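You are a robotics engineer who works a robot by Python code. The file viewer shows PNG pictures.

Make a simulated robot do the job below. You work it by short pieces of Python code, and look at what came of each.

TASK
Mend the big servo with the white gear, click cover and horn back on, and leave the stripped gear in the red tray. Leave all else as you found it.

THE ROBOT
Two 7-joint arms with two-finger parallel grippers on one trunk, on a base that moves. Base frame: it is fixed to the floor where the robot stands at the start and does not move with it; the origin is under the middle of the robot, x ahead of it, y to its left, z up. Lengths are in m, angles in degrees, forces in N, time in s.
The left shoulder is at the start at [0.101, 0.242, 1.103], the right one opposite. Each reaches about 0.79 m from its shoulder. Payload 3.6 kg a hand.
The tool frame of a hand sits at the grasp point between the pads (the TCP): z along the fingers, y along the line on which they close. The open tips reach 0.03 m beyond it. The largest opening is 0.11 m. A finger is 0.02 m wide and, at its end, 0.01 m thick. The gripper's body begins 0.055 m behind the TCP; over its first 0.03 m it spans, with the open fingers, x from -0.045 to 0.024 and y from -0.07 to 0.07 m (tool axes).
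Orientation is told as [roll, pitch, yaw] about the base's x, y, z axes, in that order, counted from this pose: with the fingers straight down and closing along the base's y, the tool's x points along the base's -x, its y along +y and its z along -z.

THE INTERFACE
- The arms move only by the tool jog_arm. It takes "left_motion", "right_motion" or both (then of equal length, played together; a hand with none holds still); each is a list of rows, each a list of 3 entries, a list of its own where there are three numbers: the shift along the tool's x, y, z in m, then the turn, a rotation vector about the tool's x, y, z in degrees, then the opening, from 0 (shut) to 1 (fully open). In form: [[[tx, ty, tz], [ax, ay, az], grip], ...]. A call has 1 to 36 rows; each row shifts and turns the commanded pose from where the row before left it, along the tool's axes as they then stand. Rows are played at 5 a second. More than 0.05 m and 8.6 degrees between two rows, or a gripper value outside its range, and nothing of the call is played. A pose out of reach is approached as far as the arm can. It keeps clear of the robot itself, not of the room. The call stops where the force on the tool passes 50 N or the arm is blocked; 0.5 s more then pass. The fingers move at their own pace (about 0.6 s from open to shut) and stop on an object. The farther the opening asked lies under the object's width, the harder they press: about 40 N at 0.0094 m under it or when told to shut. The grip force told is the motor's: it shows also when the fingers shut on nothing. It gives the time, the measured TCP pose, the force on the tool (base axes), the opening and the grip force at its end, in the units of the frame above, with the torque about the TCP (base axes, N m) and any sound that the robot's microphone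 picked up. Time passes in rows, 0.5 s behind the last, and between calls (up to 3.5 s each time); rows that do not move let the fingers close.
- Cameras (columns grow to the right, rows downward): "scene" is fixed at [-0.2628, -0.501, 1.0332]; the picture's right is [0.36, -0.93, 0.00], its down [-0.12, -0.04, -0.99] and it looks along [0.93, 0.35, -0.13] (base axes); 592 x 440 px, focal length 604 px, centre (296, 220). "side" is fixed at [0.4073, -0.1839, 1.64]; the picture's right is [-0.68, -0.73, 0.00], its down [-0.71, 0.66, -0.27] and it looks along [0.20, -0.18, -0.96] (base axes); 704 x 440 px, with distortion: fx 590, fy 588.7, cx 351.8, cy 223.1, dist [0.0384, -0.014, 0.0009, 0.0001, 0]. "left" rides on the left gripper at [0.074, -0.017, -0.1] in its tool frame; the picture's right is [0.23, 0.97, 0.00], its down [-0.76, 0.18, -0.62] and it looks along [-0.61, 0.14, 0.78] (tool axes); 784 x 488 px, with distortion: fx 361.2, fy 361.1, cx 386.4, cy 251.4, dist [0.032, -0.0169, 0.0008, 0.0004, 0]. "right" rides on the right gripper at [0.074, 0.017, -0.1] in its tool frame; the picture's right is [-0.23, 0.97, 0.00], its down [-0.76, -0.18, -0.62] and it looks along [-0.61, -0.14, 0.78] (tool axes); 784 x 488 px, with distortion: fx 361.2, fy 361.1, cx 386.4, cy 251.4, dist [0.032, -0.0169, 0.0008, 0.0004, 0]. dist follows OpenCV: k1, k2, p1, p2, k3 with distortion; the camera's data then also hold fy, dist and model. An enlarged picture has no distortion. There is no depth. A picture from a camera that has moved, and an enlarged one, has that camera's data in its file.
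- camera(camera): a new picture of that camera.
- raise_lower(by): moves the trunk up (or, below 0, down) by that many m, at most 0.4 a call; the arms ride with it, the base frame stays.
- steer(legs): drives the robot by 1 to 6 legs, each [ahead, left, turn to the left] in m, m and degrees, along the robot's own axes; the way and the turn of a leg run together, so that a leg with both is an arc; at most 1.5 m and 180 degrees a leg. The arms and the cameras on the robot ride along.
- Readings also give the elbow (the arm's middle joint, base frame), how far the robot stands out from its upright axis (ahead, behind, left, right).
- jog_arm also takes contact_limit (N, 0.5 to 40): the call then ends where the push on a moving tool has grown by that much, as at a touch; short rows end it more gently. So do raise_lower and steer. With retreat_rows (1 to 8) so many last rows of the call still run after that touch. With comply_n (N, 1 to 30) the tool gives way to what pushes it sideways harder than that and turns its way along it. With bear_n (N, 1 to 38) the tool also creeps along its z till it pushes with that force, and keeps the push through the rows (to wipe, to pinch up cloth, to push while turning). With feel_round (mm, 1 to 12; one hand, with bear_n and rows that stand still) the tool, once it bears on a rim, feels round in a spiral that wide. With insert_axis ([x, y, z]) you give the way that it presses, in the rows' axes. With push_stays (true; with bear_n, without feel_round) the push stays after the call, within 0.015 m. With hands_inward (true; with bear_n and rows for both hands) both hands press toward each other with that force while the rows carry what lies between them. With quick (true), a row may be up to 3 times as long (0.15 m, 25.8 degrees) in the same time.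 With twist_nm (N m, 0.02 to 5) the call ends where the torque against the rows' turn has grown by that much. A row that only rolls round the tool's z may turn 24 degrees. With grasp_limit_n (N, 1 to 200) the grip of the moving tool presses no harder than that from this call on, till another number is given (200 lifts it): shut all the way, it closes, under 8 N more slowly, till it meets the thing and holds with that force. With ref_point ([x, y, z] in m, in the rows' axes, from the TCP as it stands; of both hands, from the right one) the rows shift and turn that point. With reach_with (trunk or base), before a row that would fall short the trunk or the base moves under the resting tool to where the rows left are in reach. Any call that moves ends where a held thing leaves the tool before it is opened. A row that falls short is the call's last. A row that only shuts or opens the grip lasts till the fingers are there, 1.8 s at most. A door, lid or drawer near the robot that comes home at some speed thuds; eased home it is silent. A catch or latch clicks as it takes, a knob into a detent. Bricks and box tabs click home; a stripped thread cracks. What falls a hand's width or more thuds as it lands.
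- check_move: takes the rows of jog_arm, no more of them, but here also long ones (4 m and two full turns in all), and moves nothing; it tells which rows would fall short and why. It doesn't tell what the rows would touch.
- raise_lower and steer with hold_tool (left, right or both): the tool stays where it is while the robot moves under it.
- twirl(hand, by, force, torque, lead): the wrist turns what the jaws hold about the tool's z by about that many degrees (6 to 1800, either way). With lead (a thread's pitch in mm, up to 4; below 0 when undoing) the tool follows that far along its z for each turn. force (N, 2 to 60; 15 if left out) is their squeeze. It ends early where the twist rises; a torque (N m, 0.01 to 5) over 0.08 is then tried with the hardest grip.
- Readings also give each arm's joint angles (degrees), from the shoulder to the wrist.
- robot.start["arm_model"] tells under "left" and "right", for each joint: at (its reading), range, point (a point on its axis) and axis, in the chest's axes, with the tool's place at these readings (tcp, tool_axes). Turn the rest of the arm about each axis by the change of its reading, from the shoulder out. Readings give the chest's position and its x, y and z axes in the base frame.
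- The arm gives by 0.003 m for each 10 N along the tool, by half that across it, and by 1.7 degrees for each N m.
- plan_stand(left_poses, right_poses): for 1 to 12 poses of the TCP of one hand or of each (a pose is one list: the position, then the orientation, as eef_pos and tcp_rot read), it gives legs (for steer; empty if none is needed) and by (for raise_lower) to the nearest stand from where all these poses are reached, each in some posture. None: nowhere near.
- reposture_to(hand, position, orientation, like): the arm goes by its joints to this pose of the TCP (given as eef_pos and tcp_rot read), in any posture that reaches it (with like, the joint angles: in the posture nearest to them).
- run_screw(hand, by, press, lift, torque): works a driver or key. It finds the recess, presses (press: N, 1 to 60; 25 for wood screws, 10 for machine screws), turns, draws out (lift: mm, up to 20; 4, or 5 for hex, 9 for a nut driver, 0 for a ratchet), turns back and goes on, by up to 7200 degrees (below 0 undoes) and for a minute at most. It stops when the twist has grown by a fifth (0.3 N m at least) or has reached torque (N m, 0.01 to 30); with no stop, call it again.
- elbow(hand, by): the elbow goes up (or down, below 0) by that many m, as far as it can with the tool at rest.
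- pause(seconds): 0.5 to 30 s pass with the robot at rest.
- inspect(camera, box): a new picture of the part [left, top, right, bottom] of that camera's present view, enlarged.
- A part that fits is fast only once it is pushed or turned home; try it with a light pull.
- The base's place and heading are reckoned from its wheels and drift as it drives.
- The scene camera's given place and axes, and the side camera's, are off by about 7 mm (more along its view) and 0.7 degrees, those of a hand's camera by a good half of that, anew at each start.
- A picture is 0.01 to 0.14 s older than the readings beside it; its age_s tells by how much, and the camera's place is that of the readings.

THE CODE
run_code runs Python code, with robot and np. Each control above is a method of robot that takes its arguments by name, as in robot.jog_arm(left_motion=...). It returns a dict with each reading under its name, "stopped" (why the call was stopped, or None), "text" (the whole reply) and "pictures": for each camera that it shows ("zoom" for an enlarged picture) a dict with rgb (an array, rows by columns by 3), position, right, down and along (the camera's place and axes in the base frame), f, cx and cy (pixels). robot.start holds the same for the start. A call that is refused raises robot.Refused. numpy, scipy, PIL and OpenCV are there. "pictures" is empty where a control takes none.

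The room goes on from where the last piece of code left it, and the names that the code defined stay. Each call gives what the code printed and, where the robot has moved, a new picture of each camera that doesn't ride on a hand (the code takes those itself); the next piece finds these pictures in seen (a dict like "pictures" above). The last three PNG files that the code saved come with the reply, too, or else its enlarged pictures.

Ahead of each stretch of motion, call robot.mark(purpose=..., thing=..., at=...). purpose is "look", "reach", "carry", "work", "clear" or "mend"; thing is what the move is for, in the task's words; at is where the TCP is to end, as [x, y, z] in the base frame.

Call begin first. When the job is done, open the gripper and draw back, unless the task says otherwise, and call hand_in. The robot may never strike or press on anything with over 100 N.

Request:
begin()

```text
The code runs in /workdir/runs/start0.
clock: 0.0
left_eef_pos: [0.3476, -0.0273, 1.0098]
left_tcp_rot: [0.0, 0.0, 0.0]
left_ft_force: [-0.8, 0.7, -0.5]
left_ft_torque: [-0.03, 0.03, -0.01]
left_gripper_width: 0.1097
left_grasp_force: 0.0
left_joint angles: [128.1, 8.2, -93.1, 113.8, 142.6, -97.0, 132.6]
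left_elbow: [0.3853, 0.2546, 1.2347]
right_eef_pos: [0.3787, -0.4565, 1.0549]
right_tcp_rot: [-0.1, 0.0, -0.1]
right_ft_force: [-0.2, -1.0, -0.5]
right_ft_torque: [0.01, 0.01, -0.04]
right_gripper_width: 0.1097
right_grasp_force: 0.0
right_joint angles: [107.1, -14.4, 66.1, 113.5, 18.5, 144.4, 20.1]
right_elbow: [0.4096, -0.1906, 1.1364]
trunk travel left (down, up): [-0.221, 0.542]
robot x, y, heading: [0.0001, -0.0008, -0.1]
stands out: [0.472, 0.312, 0.317, 0.526]
chest position: [0.083, -0.0008, 1.1073]
chest axes: [[0.9737, 0.0, -0.228], [0.0, 1.0, 0.0001], [0.228, -0.0001, 0.9737]]
at 0 s; pictures: scene, side
```

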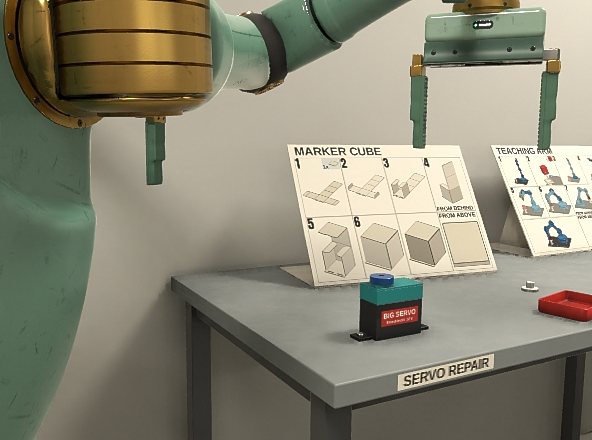

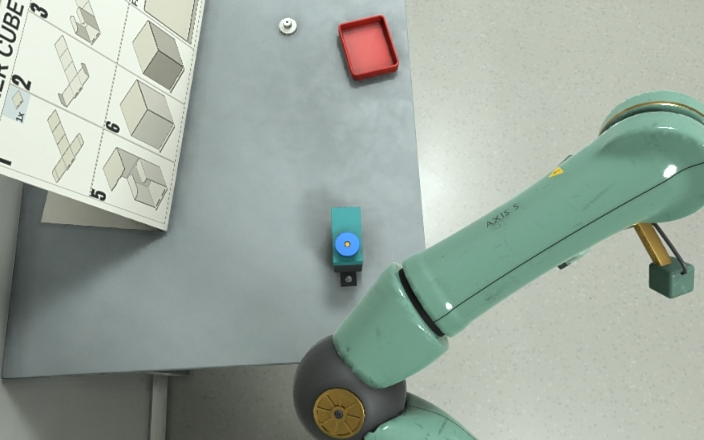

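```python
print(robot.start.keys())
for k,v in robot.start['pictures'].items():
    print(k, {a:b for a,b in v.items() if a!='rgb'})
print(robot.start['arm_model'])
r=robot.inspect(camera='side', box=[300,190,400,300])
r=robot.inspect(camera='scene', box=[340,260,440,350])
r=robot.inspect(camera='side', box=[260,0,410,95])
```

```text
dict_keys(['stopped', 'text', 'clock', 'left_eef_pos', 'left_tcp_rot', 'left_ft_force', 'left_ft_torque', 'left_gripper_width', 'left_grasp_force', 'left_joint angles', 'left_elbow', 'right_eef_pos', 'right_tcp_rot', 'right_ft_force', 'right_ft_torque', 'right_gripper_width', 'right_grasp_force', 'right_joint angles', 'right_elbow', 'trunk travel left (down, up)', 'robot x, y, heading', 'stands out', 'chest position', 'chest axes', 'pictures', 'arm_model'])
scene {'position': array([-0.2628, -0.501 ,  1.0332]), 'right': array([ 0.3559, -0.9345,  0.    ]), 'down': array([-0.1176, -0.0448, -0.9921]), 'along': array([ 0.9271,  0.3531, -0.1258]), 'f': 604.4, 'cx': 296.0, 'cy': 220.0, 'age_s': 0.047}
right {'position': array([ 0.305 , -0.4384,  1.1567]), 'right': array([2.278e-01, 9.737e-01, 6.000e-04]), 'down': array([ 0.7604, -0.1783,  0.6244]), 'along': array([ 0.6081, -0.1418, -0.7811]), 'f': 361.2, 'cx': 386.4, 'cy': 251.4, 'fy': 361.1, 'dist': array([ 0.032 , -0.0169,  0.0008,  0.0004,  0.    ]), 'model': 'radial', 'age_s': 0.038}
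left {'position': array([ 0.2743, -0.043 ,  1.1089]), 'right': array([-2.292e-01,  9.734e-01,  8.000e-04]), 'down': array([0.7626, 0.179 , 0.6216]), 'along': array([ 0.605 ,  0.1431, -0.7832]), 'f': 361.2, 'cx': 386.4, 'cy': 251.4, 'fy': 361.1, 'dist': array([ 0.032 , -0.0169,  0.0008,  0.0004,  0.    ]), 'model': 'radial', 'age_s': 0.029}
side {'position': array([ 0.4073, -0.1839,  1.64  ]), 'right': array([-0.6804, -0.7328,  0.    ]), 'down': array([-0.7058,  0.6554, -0.2689]), 'along': array([ 0.197 , -0.183 , -0.9632]), 'f': 590.0, 'cx': 351.8, 'cy': 223.1, 'fy': 588.7, 'dist': array([ 0.0384, -0.014 ,  0.0009,  0.0001,  0.    ]), 'model': 'radial', 'age_s': 0.039}
{'left': {'at': [128.14, 8.21, -93.09, 113.84, 142.6, -97.04, 132.6], 'range': [[-66.0, 170.0], [-23.0, 147.0], [-147.0, 147.0], [2.0, 144.0], [-164.0, 164.0], [-164.0, 164.0], [-172.0, 172.0]], 'point': [[0.0193, 0.1738, 0.0001], [0.0193, 0.2418, 0.0001], [0.0921, 0.2552, 0.0574], [0.2663, 0.2576, 0.1923], [0.272, 0.1611, 0.1903], [0.2365, -0.0272, 0.1501], [0.249, -0.0272, 0.0965]], 'axis': [[0.0, -1.0, 0.0001], [-0.6181, 0.0001, 0.7861], [-0.778, -0.1429, -0.6118], [0.6112, 0.0532, -0.7897], [0.1814, 0.9618, 0.2052], [-0.7349, 0.5858, 0.3418], [-0.2279, -0.0003, 0.9737]], 'slides': [False, False, False, False, False, False, False], 'tcp': [0.2798, -0.0272, -0.0349], 'tool_axes': [[-0.9737, -0.0004, -0.2279], [-0.0004, 1.0, 0.0002], [0.2279, 0.0003, -0.9737]]}, 'right': {'at': [107.08, -14.35, 66.06, 113.45, 18.54, 144.39, 20.13], 'range': [[-66.0, 170.0], [-23.0, 147.0], [-147.0, 147.0], [2.0, 144.0], [-164.0, 164.0], [-164.0, 164.0], [-172.0, 172.0]], 'point': [[0.0193, -0.1736, 0.0002], [0.0193, -0.2416, 0.0002], [0.1059, -0.2184, 0.0269], [0.311, -0.1901, 0.1024], [0.3111, -0.2777, 0.1432], [0.2564,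 -0.4561, 0.2027], [0.2689, -0.456, 0.1491]], 'axis': [[0.0, -1.0, 0.0001], [0.2942, -0.0001, -0.9557], [0.9259, 0.2479, 0.285], [0.365, -0.3933, -0.8439], [-0.2795, -0.9109, 0.3036], [0.4045, -0.8129, -0.4191], [0.228, 0.0001, -0.9737]], 'slides': [False, False, False, False, False, False, False], 'tcp': [0.2997, -0.456, 0.0177], 'tool_axes': [[-0.9737, -0.0002, -0.228], [-0.0002, 1.0, 0.0001], [0.228, 0.0001, -0.9737]]}}
at 0 s; pictures: 002_zoom.png, 003_zoom.png, 004_zoom.png
```

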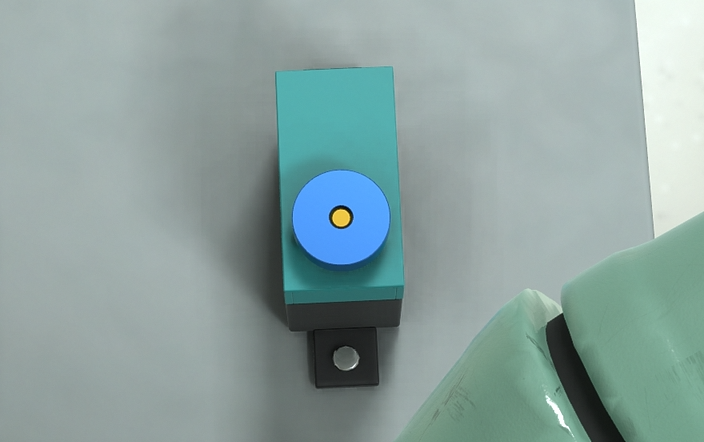

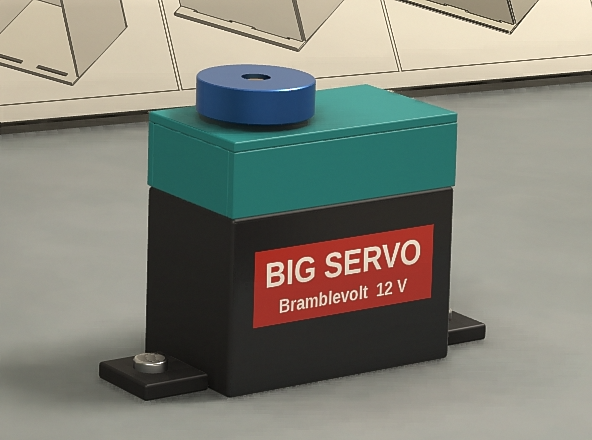

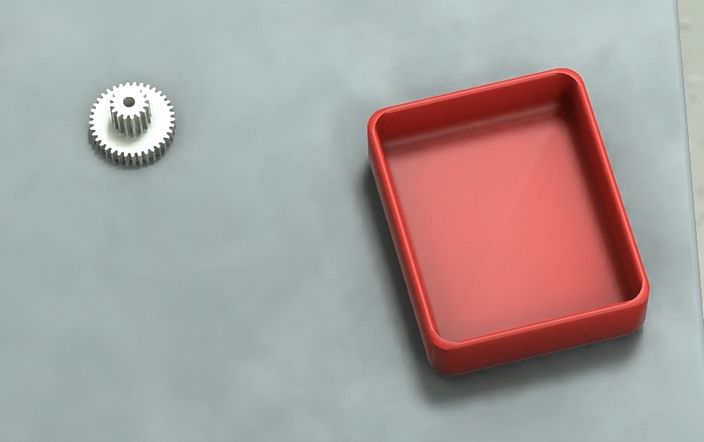

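```python
from PIL import Image
import cv2
def save(p,name,scale=1):
    im=Image.fromarray(p['rgb'] if isinstance(p,dict) else p)
    if scale!=1: im=im.resize((int(im.width*scale),int(im.height*scale)),Image.LANCZOS)
    im.save(name)
pl=robot.camera(camera='left')['pictures']['left']
pr=robot.camera(camera='right')['pictures']['right']
save(pl,'l.png');save(pr,'r.png')
z=robot.inspect(camera='scene', box=[490,260,592,335])['pictures']['zoom']
save(z,'z.png')
print({a:b for a,b in z.items() if a!='rgb'})
```

```text
{'position': array([-0.2628, -0.501 ,  1.0332]), 'right': array([ 0.3559, -0.9345,  0.    ]), 'down': array([-0.1176, -0.0448, -0.9921]), 'along': array([ 0.9271,  0.3531, -0.1258]), 'f': 3508.2, 'cx': -1126.0, 'cy': -229.8, 'age_s': 0.047}
at 0 s; pictures: l.png, r.png, z.png
```

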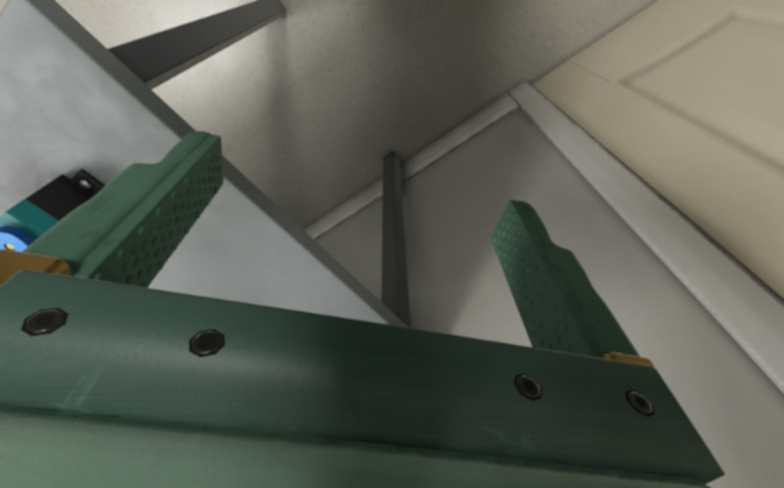

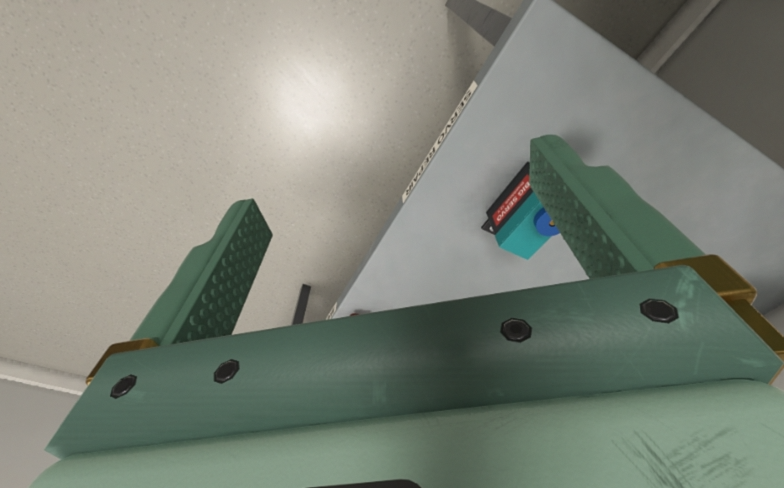

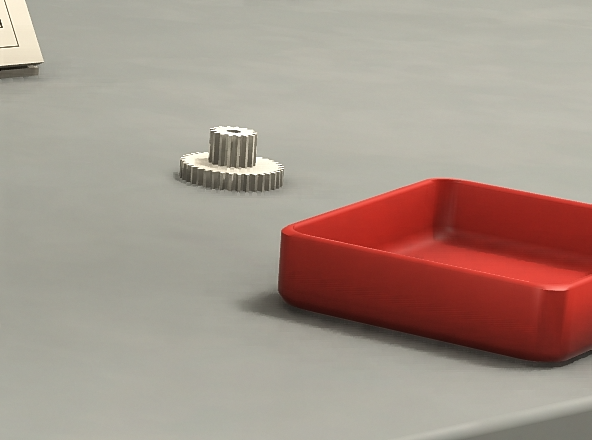

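```python
from scipy.spatial.transform import Rotation as Rot
from scipy.optimize import least_squares
np.set_printoptions(precision=4,suppress=True)
def Rcam(p):
    R=np.stack([p['right'],p['down'],p['along']],1)
    u,s,vt=np.linalg.svd(R); return u@vt
def ray(p,uv):
    K=np.array([[p['f'],0,p['cx']],[0,p.get('fy',p['f']),p['cy']],[0,0,1.]])
    d=np.array(p.get('dist',np.zeros(5)),float)
    n=cv2.undistortPoints(np.array([[uv]],float),K,d)[0,0]
    v=Rcam(p)@np.array([n[0],n[1],1.]); return np.array(p['position'],float),v/np.linalg.norm(v)
def proj(p,X):
    X=np.atleast_2d(np.array(X,float))
    K=np.array([[p['f'],0,p['cx']],[0,p.get('fy',p['f']),p['cy']],[0,0,1.]])
    d=np.array(p.get('dist',np.zeros(5)),float)
    Xc=(X-p['position'])@Rcam(p)
    uv,_=cv2.projectPoints(Xc,np.zeros(3),np.zeros(3),K,d)
    return uv[:,0].squeeze()
def onz(p,uv,z):
    o,v=ray(p,uv); return o+v*(z-o[2])/v[2]
def tri(*obs):
    A=np.zeros((3,3));b=np.zeros(3);rs=[]
    for p,uv in obs:
        o,v=ray(p,uv);M=np.eye(3)-np.outer(v,v);A+=M;b+=M@o;rs.append((o,M))
    X=np.linalg.solve(A,b)
    return X,[round(float(np.linalg.norm(M@(X-o))),4) for o,M in rs]
def zoom(cam,box,name=None):
    z=robot.inspect(camera=cam,box=[int(b) for b in box])['pictures']['zoom']
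    if name: save(z,name)
    return z
zs=zoom('side',[300,190,400,300])
zc=zoom('scene',[340,260,440,350])
zs2=zoom('side',[260,0,410,95])
zc2=z
print('horn top',tri((zs,(341,217)),(zc,(256,76))))
print('cover corner near right',tri((zs,(403,286)),(zc,(235,143))))
print('cover corner near left',tri((zs,(284,291)),(zc,(148,111))))
print('cover corner far right',tri((zs,(393,67)),(zc,(457,112))))
print('cover corner far left',tri((zs,(276,71)),(zc,(369,85))))
print('screw',tri((zs,(346,357)),(zc,(149,358))))
print('gear top',tri((zs2,(129,101)),(zc2,(233,131))))
print('body bottom near right',tri((zs,(400,326)),(zc,(229,397))))
zr=zoom('right',[470,150,590,270],'zr.png')
zl=zoom('left',[0,160,120,270],'zl.png')
zz=zoom('scene',[470,130,592,260],'zz.png')
```

```text
horn top (array([ 0.5528, -0.3138,  0.849 ]), [0.0047, 0.0047])
cover corner near right (array([ 0.5224, -0.3149,  0.8364]), [0.0048, 0.0048])
cover corner near left (array([ 0.5491, -0.2832,  0.8371]), [0.0047, 0.0047])
cover corner far right (array([ 0.5826, -0.3665,  0.8361]), [0.0046, 0.0046])
cover corner far left (array([ 0.6101, -0.3354,  0.8359]), [0.005, 0.005])
screw (array([ 0.5264, -0.2907,  0.7712]), [0.0044, 0.0044])
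gear top (array([ 0.9159, -0.512 ,  0.7763]), [0.0045, 0.0045])
body bottom near right (array([ 0.5222, -0.3148,  0.7638]), [0.0046, 0.0046])
at 0 s; pictures: zr.png, zl.png, zz.png
```

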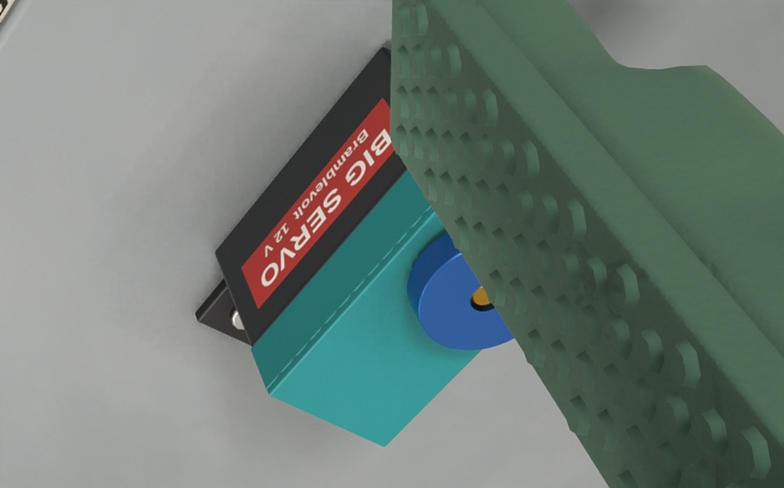

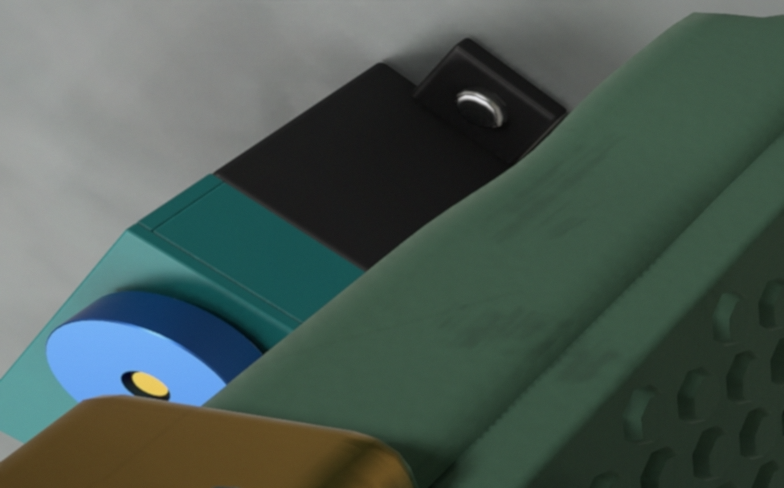

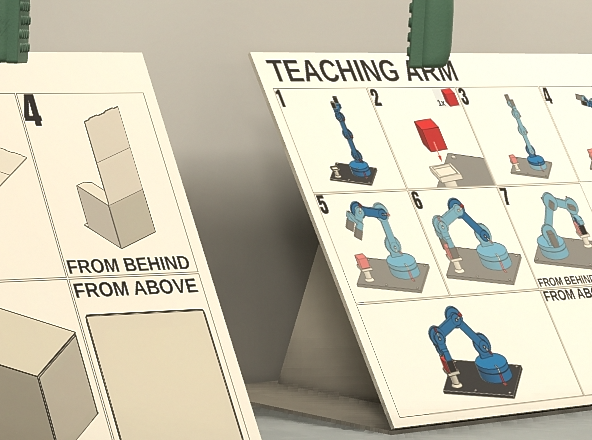

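```python
S=robot.start['pictures']['side'];C=robot.start['pictures']['scene']
zt=0.763
for n,uv in dict(edge1=(406,0),edge2=(425,245),backleft=(3,378),leftedge=(298,363),sign1=(166,231),sign2=(207,0),sign3=(41,222),gear=(288,27),tray=(369,50)).items():
    print(n,onz(S,uv,zt))
for n,uv in dict(corner=(334,386),back=(171,277),edge=(592,331),s1=(314,288),s2=(497,272)).items():
    print(n,onz(C,uv,zt))
print('tray corners')
for uv in [(372,112),(580,68),(649,300),(437,350)]: print(onz(zs2,uv,zt+0.022))
print(tri((zs2,(437,347)),(zc2,(285,229))),tri((zs2,(373,114)),(zc2,(440,180))),tri((zs2,(646,299)),(zc2,(558,289))))
print('cover far corners', tri((zs,(393,67)),(zc,(457,112)),(zr,(271,396))),tri((zc,(457,112)),(zr,(271,396))))
print('horn', tri((zl,(146,385)),(zr,(484,298))), tri((zl,(146,385)),(zr,(484,298)),(zs,(341,217)),(zc,(256,76))))
for yaw in (49.3,-40.7,0,139.3):
    poses=[[0.553,-0.314,0.85,0,0,yaw],[0.57,-0.33,0.82,0,0,yaw],[0.57,-0.33,0.93,0,0,yaw],[0.916,-0.512,0.79,0,0,yaw],[0.916,-0.512,0.88,0,0,yaw],[0.79,-0.57,0.8,0,0,yaw]]
    for h in ('left','right'):
        try:
            r=robot.plan_stand(**{h+'_poses':poses}); print(yaw,h,r['text'])
        except Exception as e: print(e)
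```

```text
edge1 [ 0.8155 -0.69    0.763 ]
edge2 [ 0.4852 -0.4087  0.763 ]
backleft [0.7562 0.1679 0.763 ]
leftedge [ 0.4856 -0.1507  0.763 ]
sign1 [ 0.7712 -0.1334  0.763 ]
sign2 [ 1.0472 -0.4395  0.763 ]
sign3 [ 0.9117 -0.0034  0.763 ]
gear [ 0.9137 -0.5066  0.763 ]
tray [ 0.7884 -0.5771  0.763 ]
corner [ 0.3594 -0.3097  0.763 ]
back [0.7747 0.1667 0.763 ]
edge [ 0.6845 -0.6     0.763 ]
s1 [ 0.7892 -0.1366  0.763 ]
s2 [ 1.062  -0.4518  0.763 ]
tray corners
[ 0.8473 -0.5643  0.785 ]
[ 0.81   -0.6309  0.785 ]
[ 0.7263 -0.5842  0.785 ]
[ 0.7623 -0.5169  0.785 ]
(array([ 0.7656, -0.5243,  0.782 ]), [0.0051, 0.0051]) (array([ 0.8494, -0.5697,  0.781 ]), [0.0036, 0.0036]) (array([ 0.7297, -0.5907,  0.7809]), [0.0046, 0.0046])
cover far corners (array([ 0.5818, -0.3681,  0.8346]), [0.0057, 0.0041, 0.0034]) (array([ 0.5753, -0.3721,  0.8392]), [0.0, 0.0])
horn (array([ 0.5441, -0.3222,  0.8524]), [0.0005, 0.0005]) (array([ 0.5478, -0.318 ,  0.8503]), [0.0061, 0.0031, 0.0096, 0.0018])
49.3 left legs: [[0.375, -0.825, 0.0]]
by: 0.0
49.3 right legs: [[0.15, -0.375, 0.0], [0.0, 0.0, 30.0]]
by: -0.1
-40.7 left legs: [[0.375, -0.825, 0.0]]
by: 0.0
-40.7 right legs: [[0.225, -0.525, 0.0], [0.0, 0.0, 60.0]]
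by: 0.0
0 left legs: [[0.375, -0.825, 0.0]]
by: 0.0
0 right legs: [[0.15, -0.375, 0.0], [0.0, 0.0, 30.0]]
by: -0.1
139.3 left legs: [[0.375, -0.825, 0.0]]
by: 0.0
139.3 right legs: [[0.15, -0.375, 0.0], [0.0, 0.0, 30.0]]
by: -0.1
at 0 s; pictures: scene, side
```

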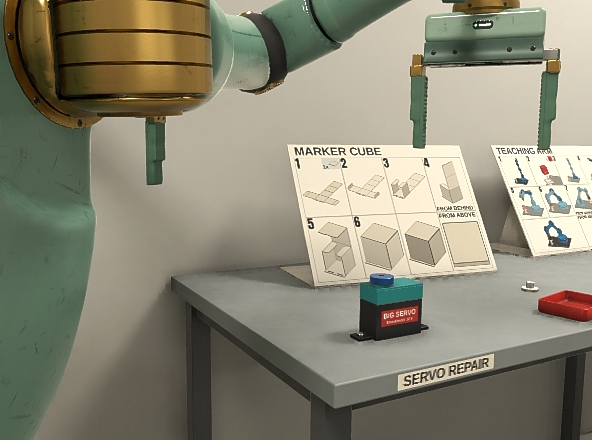

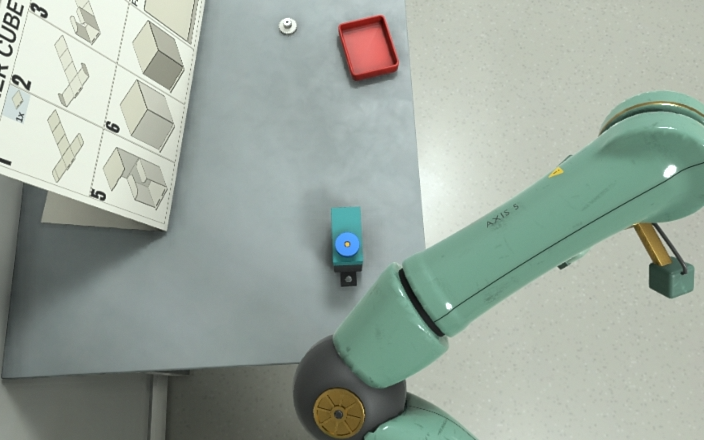

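```python
R0=np.diag([-1.,1,-1])
def Rt(rpy): return Rot.from_euler('xyz',rpy,degrees=True).as_matrix()@R0
TH=49.3
U=np.array([np.sin(np.radians(TH)),-np.cos(np.radians(TH)),0]);N=np.array([np.cos(np.radians(TH)),np.sin(np.radians(TH)),0]);Z=np.array([0,0,1.])
COR=np.array([0.355,-0.305,0])
def T(u,n,z=0): return COR+u*U+n*N+z*Z
def rows_long(p0,Rm0,poses,g=0.5):
    rows=[];p=np.array(p0,float);Rm=Rm0
    for q,Rq in poses:
        rows.append([list(map(float,Rm.T@(q-p))),list(map(float,Rot.from_matrix(Rm.T@Rq).as_rotvec(degrees=True))),g]);p=q;Rm=Rq
    return rows
st=robot.start
def test(hand,u,n,hd,yaw,yaw2=None):
    B=T(u,n);Rb=Rot.from_euler('z',hd,degrees=True).as_matrix()
    yaw2=yaw if yaw2 is None else yaw2
    P=[(T(.155,.121,.93),yaw),(T(.155,.121,.84),yaw),(T(.155,.121,.91),yaw),(T(.30,.121,.90),yaw),(T(.30,.121,.795),yaw),(T(.30,.121,.9),yaw),(T(.505,.076,.88),yaw2),(T(.505,.076,.8),yaw2),(T(.559,.208,.85),yaw2),(T(.559,.208,.795),yaw2),(T(.559,.208,.88),yaw2),(T(.173,.121,.9),yaw),(T(.173,.121,.84),yaw)]
    poses=[(Rb.T@(q-B),Rt([0,0,y-hd])) for q,y in P]
    r=robot.check_move(**{hand+'_motion':rows_long(st[hand+'_eef_pos'],Rt(st[hand+'_tcp_rot']),poses)})
    print(hand,u,n,hd,yaw,yaw2,'->',r['text'])
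    return r
r=test('right',0.17,-0.38,TH,139.3);print(r.keys())
r=test('right',0.17,-0.38,TH,-40.7)
r=test('right',0.2,-0.42,65,139.3)
r=test('left',0.6,-0.38,TH,139.3)
r=test('left',0.6,-0.38,TH,139.3,100)
r=test('left',0.6,-0.38,TH,-40.7)
r=test('left',0.52,-0.44,20,-40.7)
for uv in [(704,0),(704,440),(430,0),(430,440)]:
    q=onz(S,uv,0);print(q,(q-COR)@U,(q-COR)@N)
for uv in [(0,0),(0,440),(300,300),(450,0),(500,30)]:
    q=onz(pr,uv,0);print(q,(q-COR)@U,(q-COR)@N)
```

```text
right 0.17 -0.38 49.3 139.3 139.3 -> right hand would fall short: row 1, 2, 3, 4, 5, 6, 7, 12, 13 (row 1: joint 1, 2, 3 at its end (1 is at the shoulder); short by 0.351 m and 62.0 degrees; another posture of the arm reaches the last pose; with reach_with the robot looks for a place from which the rows are in reach)
dict_keys(['stopped', 'text', 'right hand would fall short', 'pictures'])
right 0.17 -0.38 49.3 -40.7 -40.7 -> right hand would fall short: row 1, 2, 3, 4, 5, 6, 7, 8, 9, 10, 11, 12, 13 (row 1: joint 1, 2, 3 at its end (1 is at the shoulder); short by 0.351 m and 62.0 degrees; another posture of the arm reaches the last pose; with reach_with the robot looks for a place from which the rows are in reach)
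right 0.2 -0.42 65 139.3 139.3 -> right hand would fall short: row 1, 2, 3, 4, 5, 6, 7, 12, 13 (row 1: joint 2, 3 at its end (1 is at the shoulder); short by 0.238 m and 43.0 degrees; another posture of the arm reaches the last pose; with reach_with the robot looks for a place from which the rows are in reach)
left 0.6 -0.38 49.3 139.3 139.3 -> left hand would fall short: row 8 (row 8: joint 3, 7 at its end (1 is at the shoulder); short by 0.022 m and 1.0 degrees; another posture of the arm reaches the last pose; with reach_with the robot looks for a place from which the rows are in reach)
left 0.6 -0.38 49.3 139.3 100 -> every row is in reach
left 0.6 -0.38 49.3 -40.7 -40.7 -> every row is in reach
left 0.52 -0.44 20 -40.7 -40.7 -> left hand would fall short: row 1 (row 1: joint 4 at its end (1 is at the shoulder); short by 0.362 m and 35.0 degrees; another posture of the arm reaches the last pose; with reach_with the robot looks for a place from which the rows are in reach)
[ 0.5227 -1.8171  0.    ] 1.113134277147732 -1.0370355519000916
[-0.3016 -0.7655  0.    ] -0.19751538904287333 -0.7773460793708405
[ 1.1182 -1.1865  0.    ] 1.1533761918579892 -0.17060088093743145
[ 0.1741 -0.2451  0.    ] -0.17622504339464118 -0.07254157933253703
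[ 0.1509 -1.4425  0.    ] 0.5870476083518235 -0.9954354764099692
[ 2.2127 -3.615   0.    ] 3.566829631028778 -1.298021064533502
[ 1.3927 -1.0987  0.    ] 1.304279563770494 0.07492925623341082
[ 0.4231 -0.2947  0.    ] 0.04493673539791459 0.05224282085921349
[ 0.5217 -0.1698  0.    ] 0.0382150386384463 0.21115551466519442
at 0 s; pictures: scene, side
```

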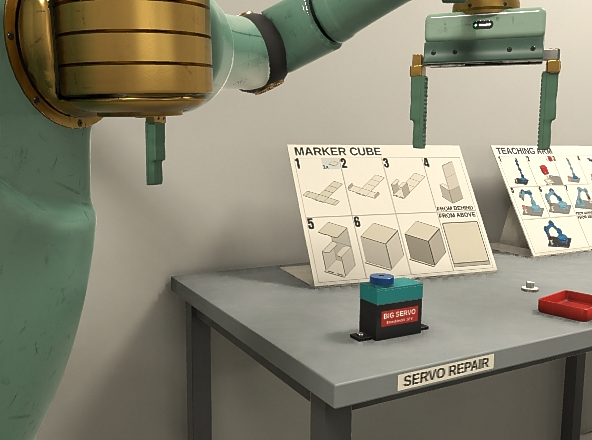

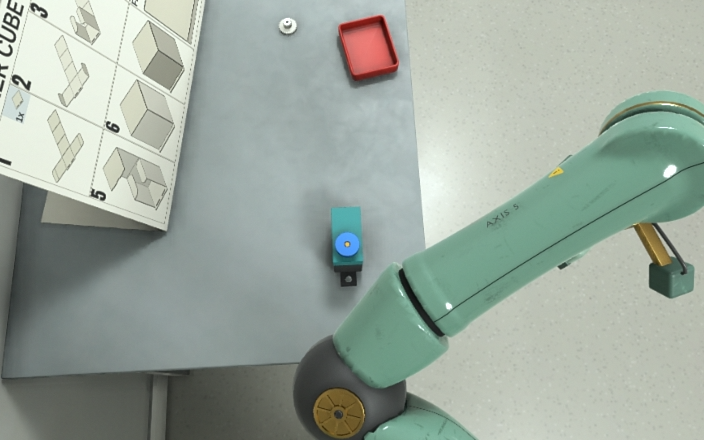

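```python
AM=robot.start['arm_model']['left']
def fk(q,AM=AM):
    Rm=np.eye(3);t=np.zeros(3);pts=[]
    for i in range(7):
        a=np.array(AM['axis'][i]);p=np.array(AM['point'][i]);a=a/np.linalg.norm(a)
        pts.append(Rm@p+t)
        Ri=Rot.from_rotvec(a*np.radians(q[i]-AM['at'][i])).as_matrix()
        t=t+Rm@(p-Ri@p);Rm=Rm@Ri
    return Rm@np.array(AM['tcp'])+t,Rm@np.array(AM['tool_axes']).T,pts
CP=np.array(st['chest position']);CA=np.array(st['chest axes']).T
rng=np.array(AM['range'])
def ik(p,Rm,q0):
    pc=CA.T@(p-CP);Rc=CA.T@Rm
    def f(q):
        a,b,_=fk(q)
        return np.r_[(a-pc)*1000,Rot.from_matrix(Rc.T@b).as_rotvec()*300,(q-q0)*0.02]
    s=least_squares(f,np.clip(q0,rng[:,0]+1e-3,rng[:,1]-1e-3),bounds=(rng[:,0],rng[:,1]))
    return s.x,np.linalg.norm(s.fun[:6])
def sim(u,n,hd,yaw,yaw2):
    B=T(u,n);Rb=Rot.from_euler('z',hd,degrees=True).as_matrix()
    P=[(T(.155,.121,.93),yaw),(T(.155,.121,.84),yaw),(T(.30,.121,.795),yaw),(T(.505,.076,.8),yaw2),(T(.559,.208,.795),yaw2),(T(.173,.121,.84),yaw)]
    q=np.array(AM['at']);p=np.array(st['left_eef_pos']);y0=0
    print(u,n,hd,yaw,yaw2)
    for X,y in P:
        X=Rb.T@(X-B);y=y-hd
        for s in np.linspace(0,1,9)[1:]:
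            q,e=ik(p+(X-p)*s,Rt([0,0,y0+(y-y0)*s]),q)
        p=X;y0=y
        print('  ',q.round(0),round(e,2),(CA@fk(q)[2][3]+CP).round(2))
sim(.6,-.38,TH,139.3,100)
sim(.56,-.38,TH,139.3,100)
sim(.52,-.42,30,139.3,100)
sim(.48,-.42,20,139.3,100)
for a in [(.56,-.38,TH),(.56,-.40,TH),(.52,-.42,30),(.48,-.42,20),(.52,-.40,35)]:
    for y in (139.3,160):
        r=test('left',*a,y,100)
```

```text
0.6 -0.38 49.3 139.3 100
   [ 127.   71. -117.   95.  129. -102.  144.] 0.0 [0.22 0.53 1.14]
   [ 115.   69. -119.   93.  118.  -86.  138.] 0.0 [0.24 0.52 1.12]
   [ 109.   53. -120.  103.  109.  -76.  160.] 0.0 [0.31 0.48 1.11]
   [ 106.   26. -115.  108.  107.  -79.  156.] 0.0 [0.39 0.35 1.11]
   [  99.    8. -108.   64.  119.  -85.  132.] 0.0 [0.41 0.25 1.07]
   [ 113.   69. -116.   96.  117.  -87.  141.] 0.0 [0.24 0.52 1.11]
0.56 -0.38 49.3 139.3 100
   [ 127.   68. -118.  100.  129. -100.  150.] 0.0 [0.24 0.52 1.15]
   [ 115.   66. -119.   98.  117.  -85.  145.] 0.0 [0.25 0.52 1.12]
   [ 109.   48. -120.  104.  109.  -76.  167.] 0.0 [0.33 0.46 1.11]
   [ 106.   19. -114.  104.  109.  -79.  159.] 0.0 [0.41 0.32 1.1 ]
   [  98.    1. -107.   57.  120.  -87.  133.] 0.0 [0.41 0.22 1.07]
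   [ 113.   65. -116.  100.  116.  -86.  148.] 0.0 [0.26 0.51 1.12]
0.52 -0.42 30 139.3 100
   [ 136.   96. -117.  107.  129. -119.  162.] 0.0 [0.1  0.55 1.09]
   [ 131.   95. -129.  106.  113.  -95.  150.] 0.0 [0.11 0.55 1.09]
   [ 120.   71. -133.  112.  105.  -74.  170.] 0.0 [0.22 0.53 1.12]
   [ 113.   37. -124.  112.  106.  -72.  163.] 0.0 [0.36 0.41 1.13]
   [ 104.   23. -116.   71.  122.  -78.  138.] 0.0 [0.4  0.34 1.1 ]
   [ 124.   93. -124.  107.  113.  -93.  153.] 0.0 [0.12 0.55 1.09]
0.48 -0.42 20 139.3 100
   [ 132.  111. -107.  115.  133. -131.  171.] 0.0 [0.03 0.54 1.05]
   [ 139.  115. -127.  113.  113. -113.  159.] 0.0 [0.02 0.53 1.02]
   [ 134.   85. -147.  117.  103.  -77.  172.] 12.4 [0.15 0.55 1.1 ]
   [ 124.   39. -139.  118.  105.  -60.  168.] 0.0 [0.35 0.42 1.17]
   [ 113.   31. -130.   80.  125.  -68.  140.] 0.0 [0.38 0.38 1.13]
   [ 136.  112. -127.  115.  112. -109.  161.] 0.0 [0.03 0.54 1.04]
left 0.56 -0.38 49.3 139.3 100 -> every row is in reach
left 0.56 -0.38 49.3 160 100 -> left hand would fall short: row 4, 5, 6 (row 4: joint 3, 7 at its end (1 is at the shoulder); short by 0.024 m and 1.0 degrees; another posture of the arm reaches the last pose; with reach_with the robot looks for a place from which the rows are in reach)
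left 0.56 -0.4 49.3 139.3 100 -> every row is in reach
left 0.56 -0.4 49.3 160 100 -> every row is in reach
left 0.52 -0.42 30 139.3 100 -> every row is in reach
left 0.52 -0.42 30 160 100 -> left hand would fall short: row 1, 2, 9, 10, 11 (row 1: joint 3, 7 at its end (1 is at the shoulder); short by 0.151 m and 35.0 degrees; another posture of the arm reaches the last pose; with reach_with the robot looks for a place from which the rows are in reach)
left 0.48 -0.42 20 139.3 100 -> left hand would fall short: row 1, 10 (row 1: joint 4 at its end (1 is at the shoulder); short by 0.322 m and 66.0 degrees; another posture of the arm reaches the last pose; with reach_with the robot looks for a place from which the rows are in reach)
left 0.48 -0.42 20 160 100 -> left hand would fall short: row 1, 2, 3, 4, 5, 6, 7, 12, 13 (row 1: joint 4 at its end (1 is at the shoulder); short by 0.332 m and 79.0 degrees; another posture of the arm reaches the last pose; with reach_with the robot looks for a place from which the rows are in reach)
left 0.52 -0.4 35 139.3 100 -> every row is in reach
left 0.52 -0.4 35 160 100 -> left hand would fall short: row 1, 2, 3, 4, 5, 6, 7, 12, 13 (row 1: joint 3, 7 at its end (1 is at the shoulder); short by 0.097 m and 24.0 degrees; another posture of the arm reaches the last pose; with reach_with the robot looks for a place from which the rows are in reach)
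at 0 s; pictures: scene, side
```

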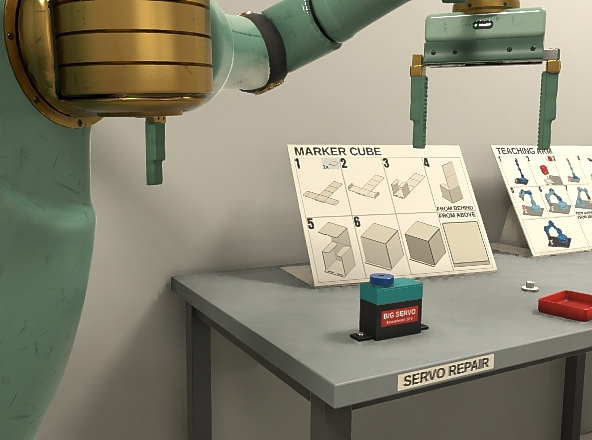

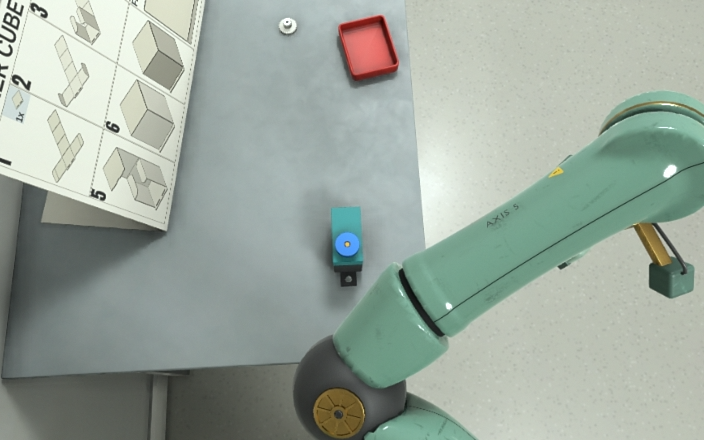

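```python
BOXC=[354,262,430,318]; BOXS=[307,200,387,280]
ref_c=zoom('scene',BOXC,'ref_c.png'); ref_s=zoom('side',BOXS)
ref_gs=zoom('side',[263,6,313,46]); ref_gc=zoom('scene',[510,272,550,302])
robot.mark(purpose='reach',thing='horn of the big servo',at=[0.55,-0.318,0.93])
r=robot.steer(legs=[[-0.03,-0.335,0],[0,-0.42*np.radians(TH),TH]])
print(r['text'])
pl=robot.camera(camera='left')['pictures']['left']
pr=robot.camera(camera='right')['pictures']['right']
save(pl,'l.png');save(pr,'r.png')
```

```text
clock: 4.8
left_eef_pos: [0.3677, -0.3987, 1.0092]
left_tcp_rot: [0.0, 0.1, 48.8]
left_ft_force: [0.5, 0.2, 0.3]
left_ft_torque: [0.0, 0.0, 0.0]
left_gripper_width: 0.1097
left_grasp_force: 0.0
left_joint angles: [128.2, 8.2, -93.1, 113.9, 142.6, -97.0, 132.6]
left_elbow: [0.1769, -0.1807, 1.2346]
right_eef_pos: [0.7109, -0.6581, 1.0567]
right_tcp_rot: [0.0, 0.0, 48.8]
right_ft_force: [-0.6, 0.9, 0.0]
right_ft_torque: [-0.02, -0.01, 0.04]
right_gripper_width: 0.1097
right_grasp_force: 0.0
right_joint angles: [107.1, -14.4, 66.1, 113.5, 18.5, 144.4, 20.1]
right_elbow: [0.5295, -0.4609, 1.1355]
trunk travel left (down, up): [-0.221, 0.542]
robot x, y, heading: [0.1185, -0.6402, 48.6]
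stands out: [0.472, 0.304, 0.318, 0.526]
chest position: [0.1716, -0.5805, 1.1082]
chest axes: [[0.6411, 0.7328, -0.2279], [-0.7527, 0.6584, -0.0005], [0.1497, 0.1718, 0.9737]]
at 5 s; pictures: scene, side, ref_c.png, l.png, r.png
```

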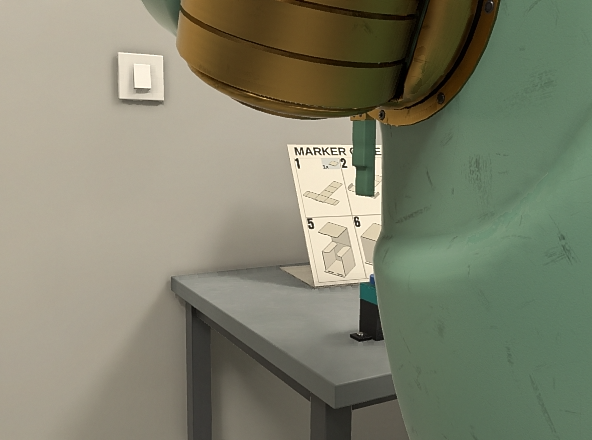

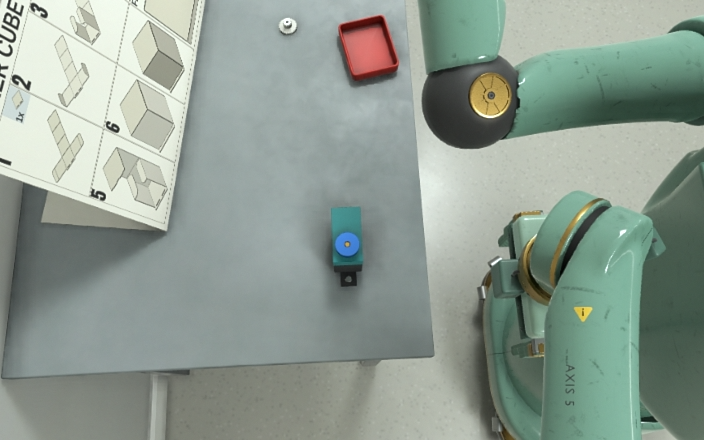

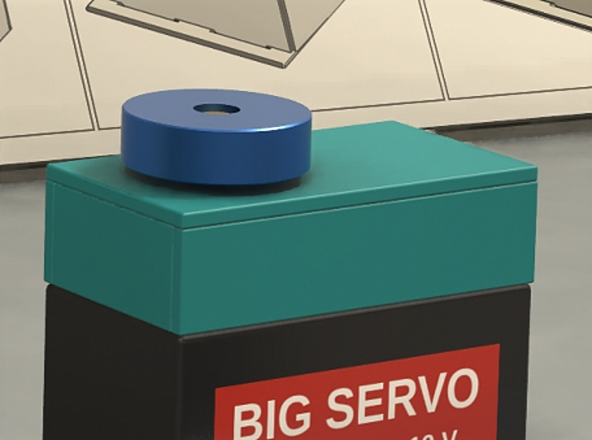

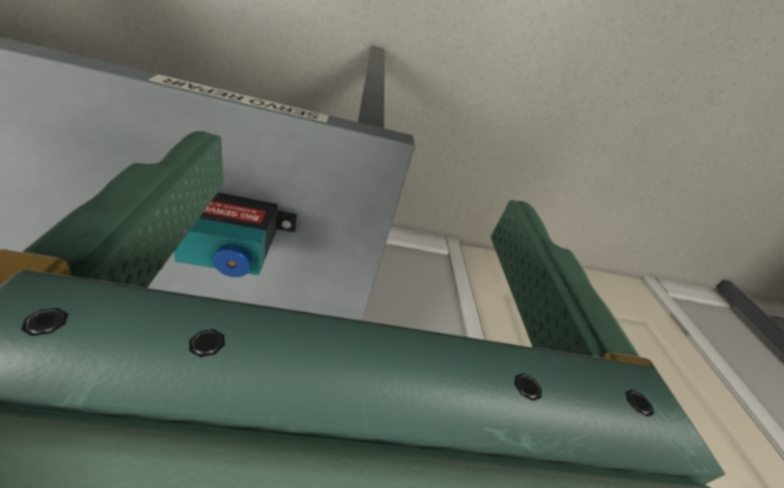

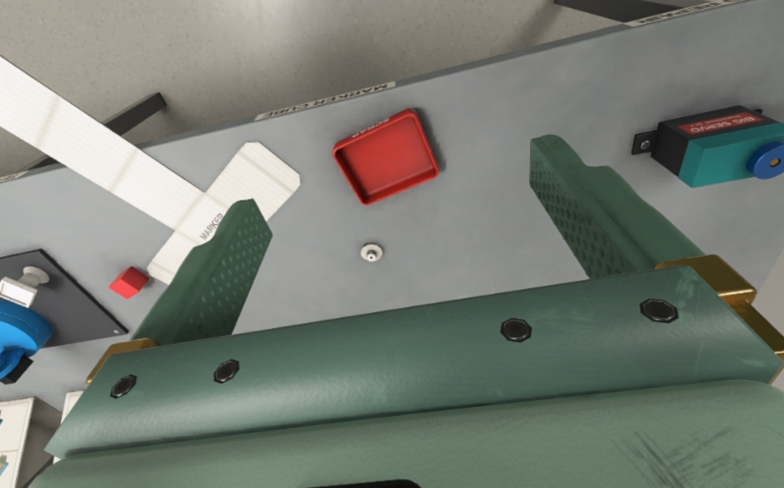

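```python
def UN(q): return np.array([(q-COR)@U,(q-COR)@N,q[2]])
for n,uv in dict(a=(0,55),b=(0,125),c=(55,97),d=(25,140),e=(142,152),f=(108,192),g=(250,142),h=(300,180),cube=(128,285),plate=(42,250),plate2=(128,333),blue=(20,330),gear=(371,251),tray=(388,152),edge1=(260,118),edge2=(20,175),edge3=(700,10)).items():
    print(n,UN(onz(pr,uv,0.765)))
print(UN(np.array([0.1185,-0.6402,0])),UN(np.array(r['right_eef_pos'])))
for uv in [(484,300),(490,400)]:
    for z in (0.1,0.2,0.3): print('base',UN(onz(S,uv,z)))
for uv in [(375,265),(385,340),(400,430)]:
    o,v=ray(C,uv);B=np.array([0.1185,-0.6402]);t=(B-o[:2])@v[:2]/(v[:2]@v[:2]);q=o+v*t;print('trunk',q,np.linalg.norm(q[:2]-B))
zl1=zoom('left',[165,180,305,290],'zl.png')
zr1=zoom('right',[310,90,470,280],'zr.png')
zr2=zoom('right',[0,30,160,220],'zr2.png')
zr3=zoom('right',[624,90,784,200])
st1=r
```

```text
a [ 0.8569 -0.1256  0.765 ]
b [ 0.9151 -0.0701  0.765 ]
c [ 0.8351 -0.0801  0.765 ]
d [ 0.9025 -0.0499  0.765 ]
e [ 0.7871 -0.0079  0.765 ]
f [0.8593 0.0271 0.765 ]
g [0.6642 0.0092 0.765 ]
h [0.6281 0.0657 0.765 ]
cube [0.939  0.1677 0.765 ]
plate [1.0079 0.0831 0.765 ]
plate2 [1.0116 0.2634 0.765 ]
blue [1.1775 0.2144 0.765 ]
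gear [0.5739 0.1903 0.765 ]
tray [0.5178 0.0562 0.765 ]
edge1 [ 0.6416 -0.0124  0.765 ]
edge2 [ 0.9432 -0.0163  0.765 ]
edge3 [ 0.2156 -0.0073  0.765 ]
[ 0.0393 -0.4083  0.    ] [ 0.5001 -0.0356  1.0567]
base [ 0.1688 -0.227   0.1   ]
base [ 0.1553 -0.2041  0.2   ]
base [ 0.1418 -0.1812  0.3   ]
base [-0.08   -0.2165  0.1   ]
base [-0.0774 -0.1943  0.2   ]
base [-0.0747 -0.172   0.3   ]
trunk [ 0.0673 -0.4231  0.9649] 0.22302508734653692
trunk [ 0.0728 -0.4285  0.9199] 0.21658516191485216
trunk [ 0.0806 -0.437   0.8627] 0.20675391364445203
at 5 s; pictures: zl.png, zr.png, zr2.png
```

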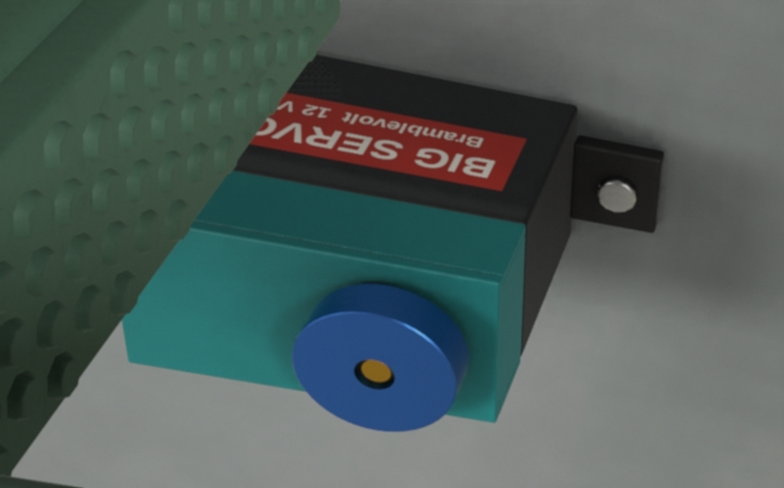

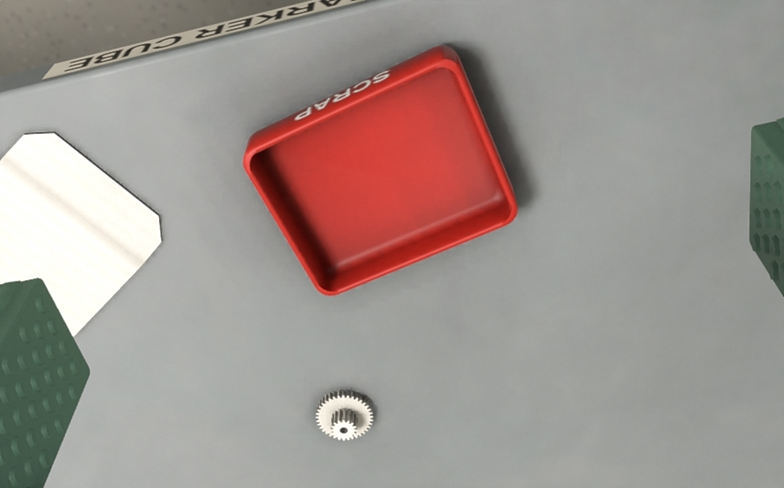

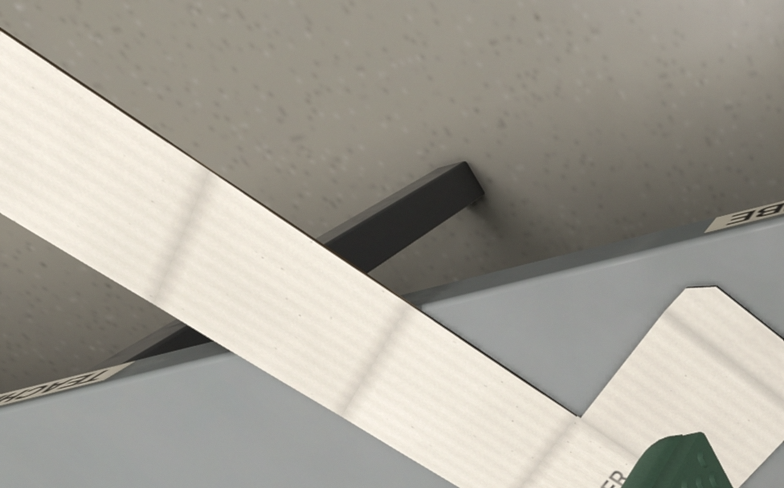

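```python
x,y,h=r['robot x, y, heading']
d=Rot.from_euler('z',h,degrees=True).inv().apply(T(0.59,-0.40)-np.array([x,y,0]))
print(d)
r=robot.steer(legs=[[float(d[0]),float(d[1]),0]])
print(r['text'])
pl=robot.camera(camera='left')['pictures']['left']
pr=robot.camera(camera='right')['pictures']['right']
save(pl,'l.png');save(pr,'r.png')
```

```text
[ 0.0151 -0.5506  0.    ]
clock: 8.6
left_eef_pos: [0.7894, -0.7523, 1.0092]
left_tcp_rot: [0.1, 0.1, 48.8]
left_ft_force: [-0.2, -0.6, 0.4]
left_ft_torque: [-0.02, 0.0, -0.01]
left_gripper_width: 0.1097
left_grasp_force: 0.1
left_joint angles: [128.2, 8.2, -93.1, 113.9, 142.6, -97.0, 132.6]
left_elbow: [0.6, -0.5364, 1.2365]
right_eef_pos: [1.132, -1.011, 1.0548]
right_tcp_rot: [0.0, 0.0, 48.8]
right_ft_force: [0.7, -0.2, -0.6]
right_ft_torque: [-0.01, 0.02, -0.06]
right_gripper_width: 0.1097
right_grasp_force: 0.0
right_joint angles: [107.1, -14.4, 66.1, 113.5, 18.5, 144.4, 20.1]
right_elbow: [0.9531, -0.814, 1.1331]
trunk travel left (down, up): [-0.221, 0.542]
robot x, y, heading: [0.5444, -0.9977, 48.9]
stands out: [0.472, 0.303, 0.317, 0.526]
chest position: [0.5946, -0.9344, 1.1079]
chest axes: [[0.6419, 0.7321, -0.2281], [-0.7519, 0.6593, 0.0004], [0.1507, 0.1712, 0.9736]]
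at 9 s; pictures: scene, side, l.png, r.png
```

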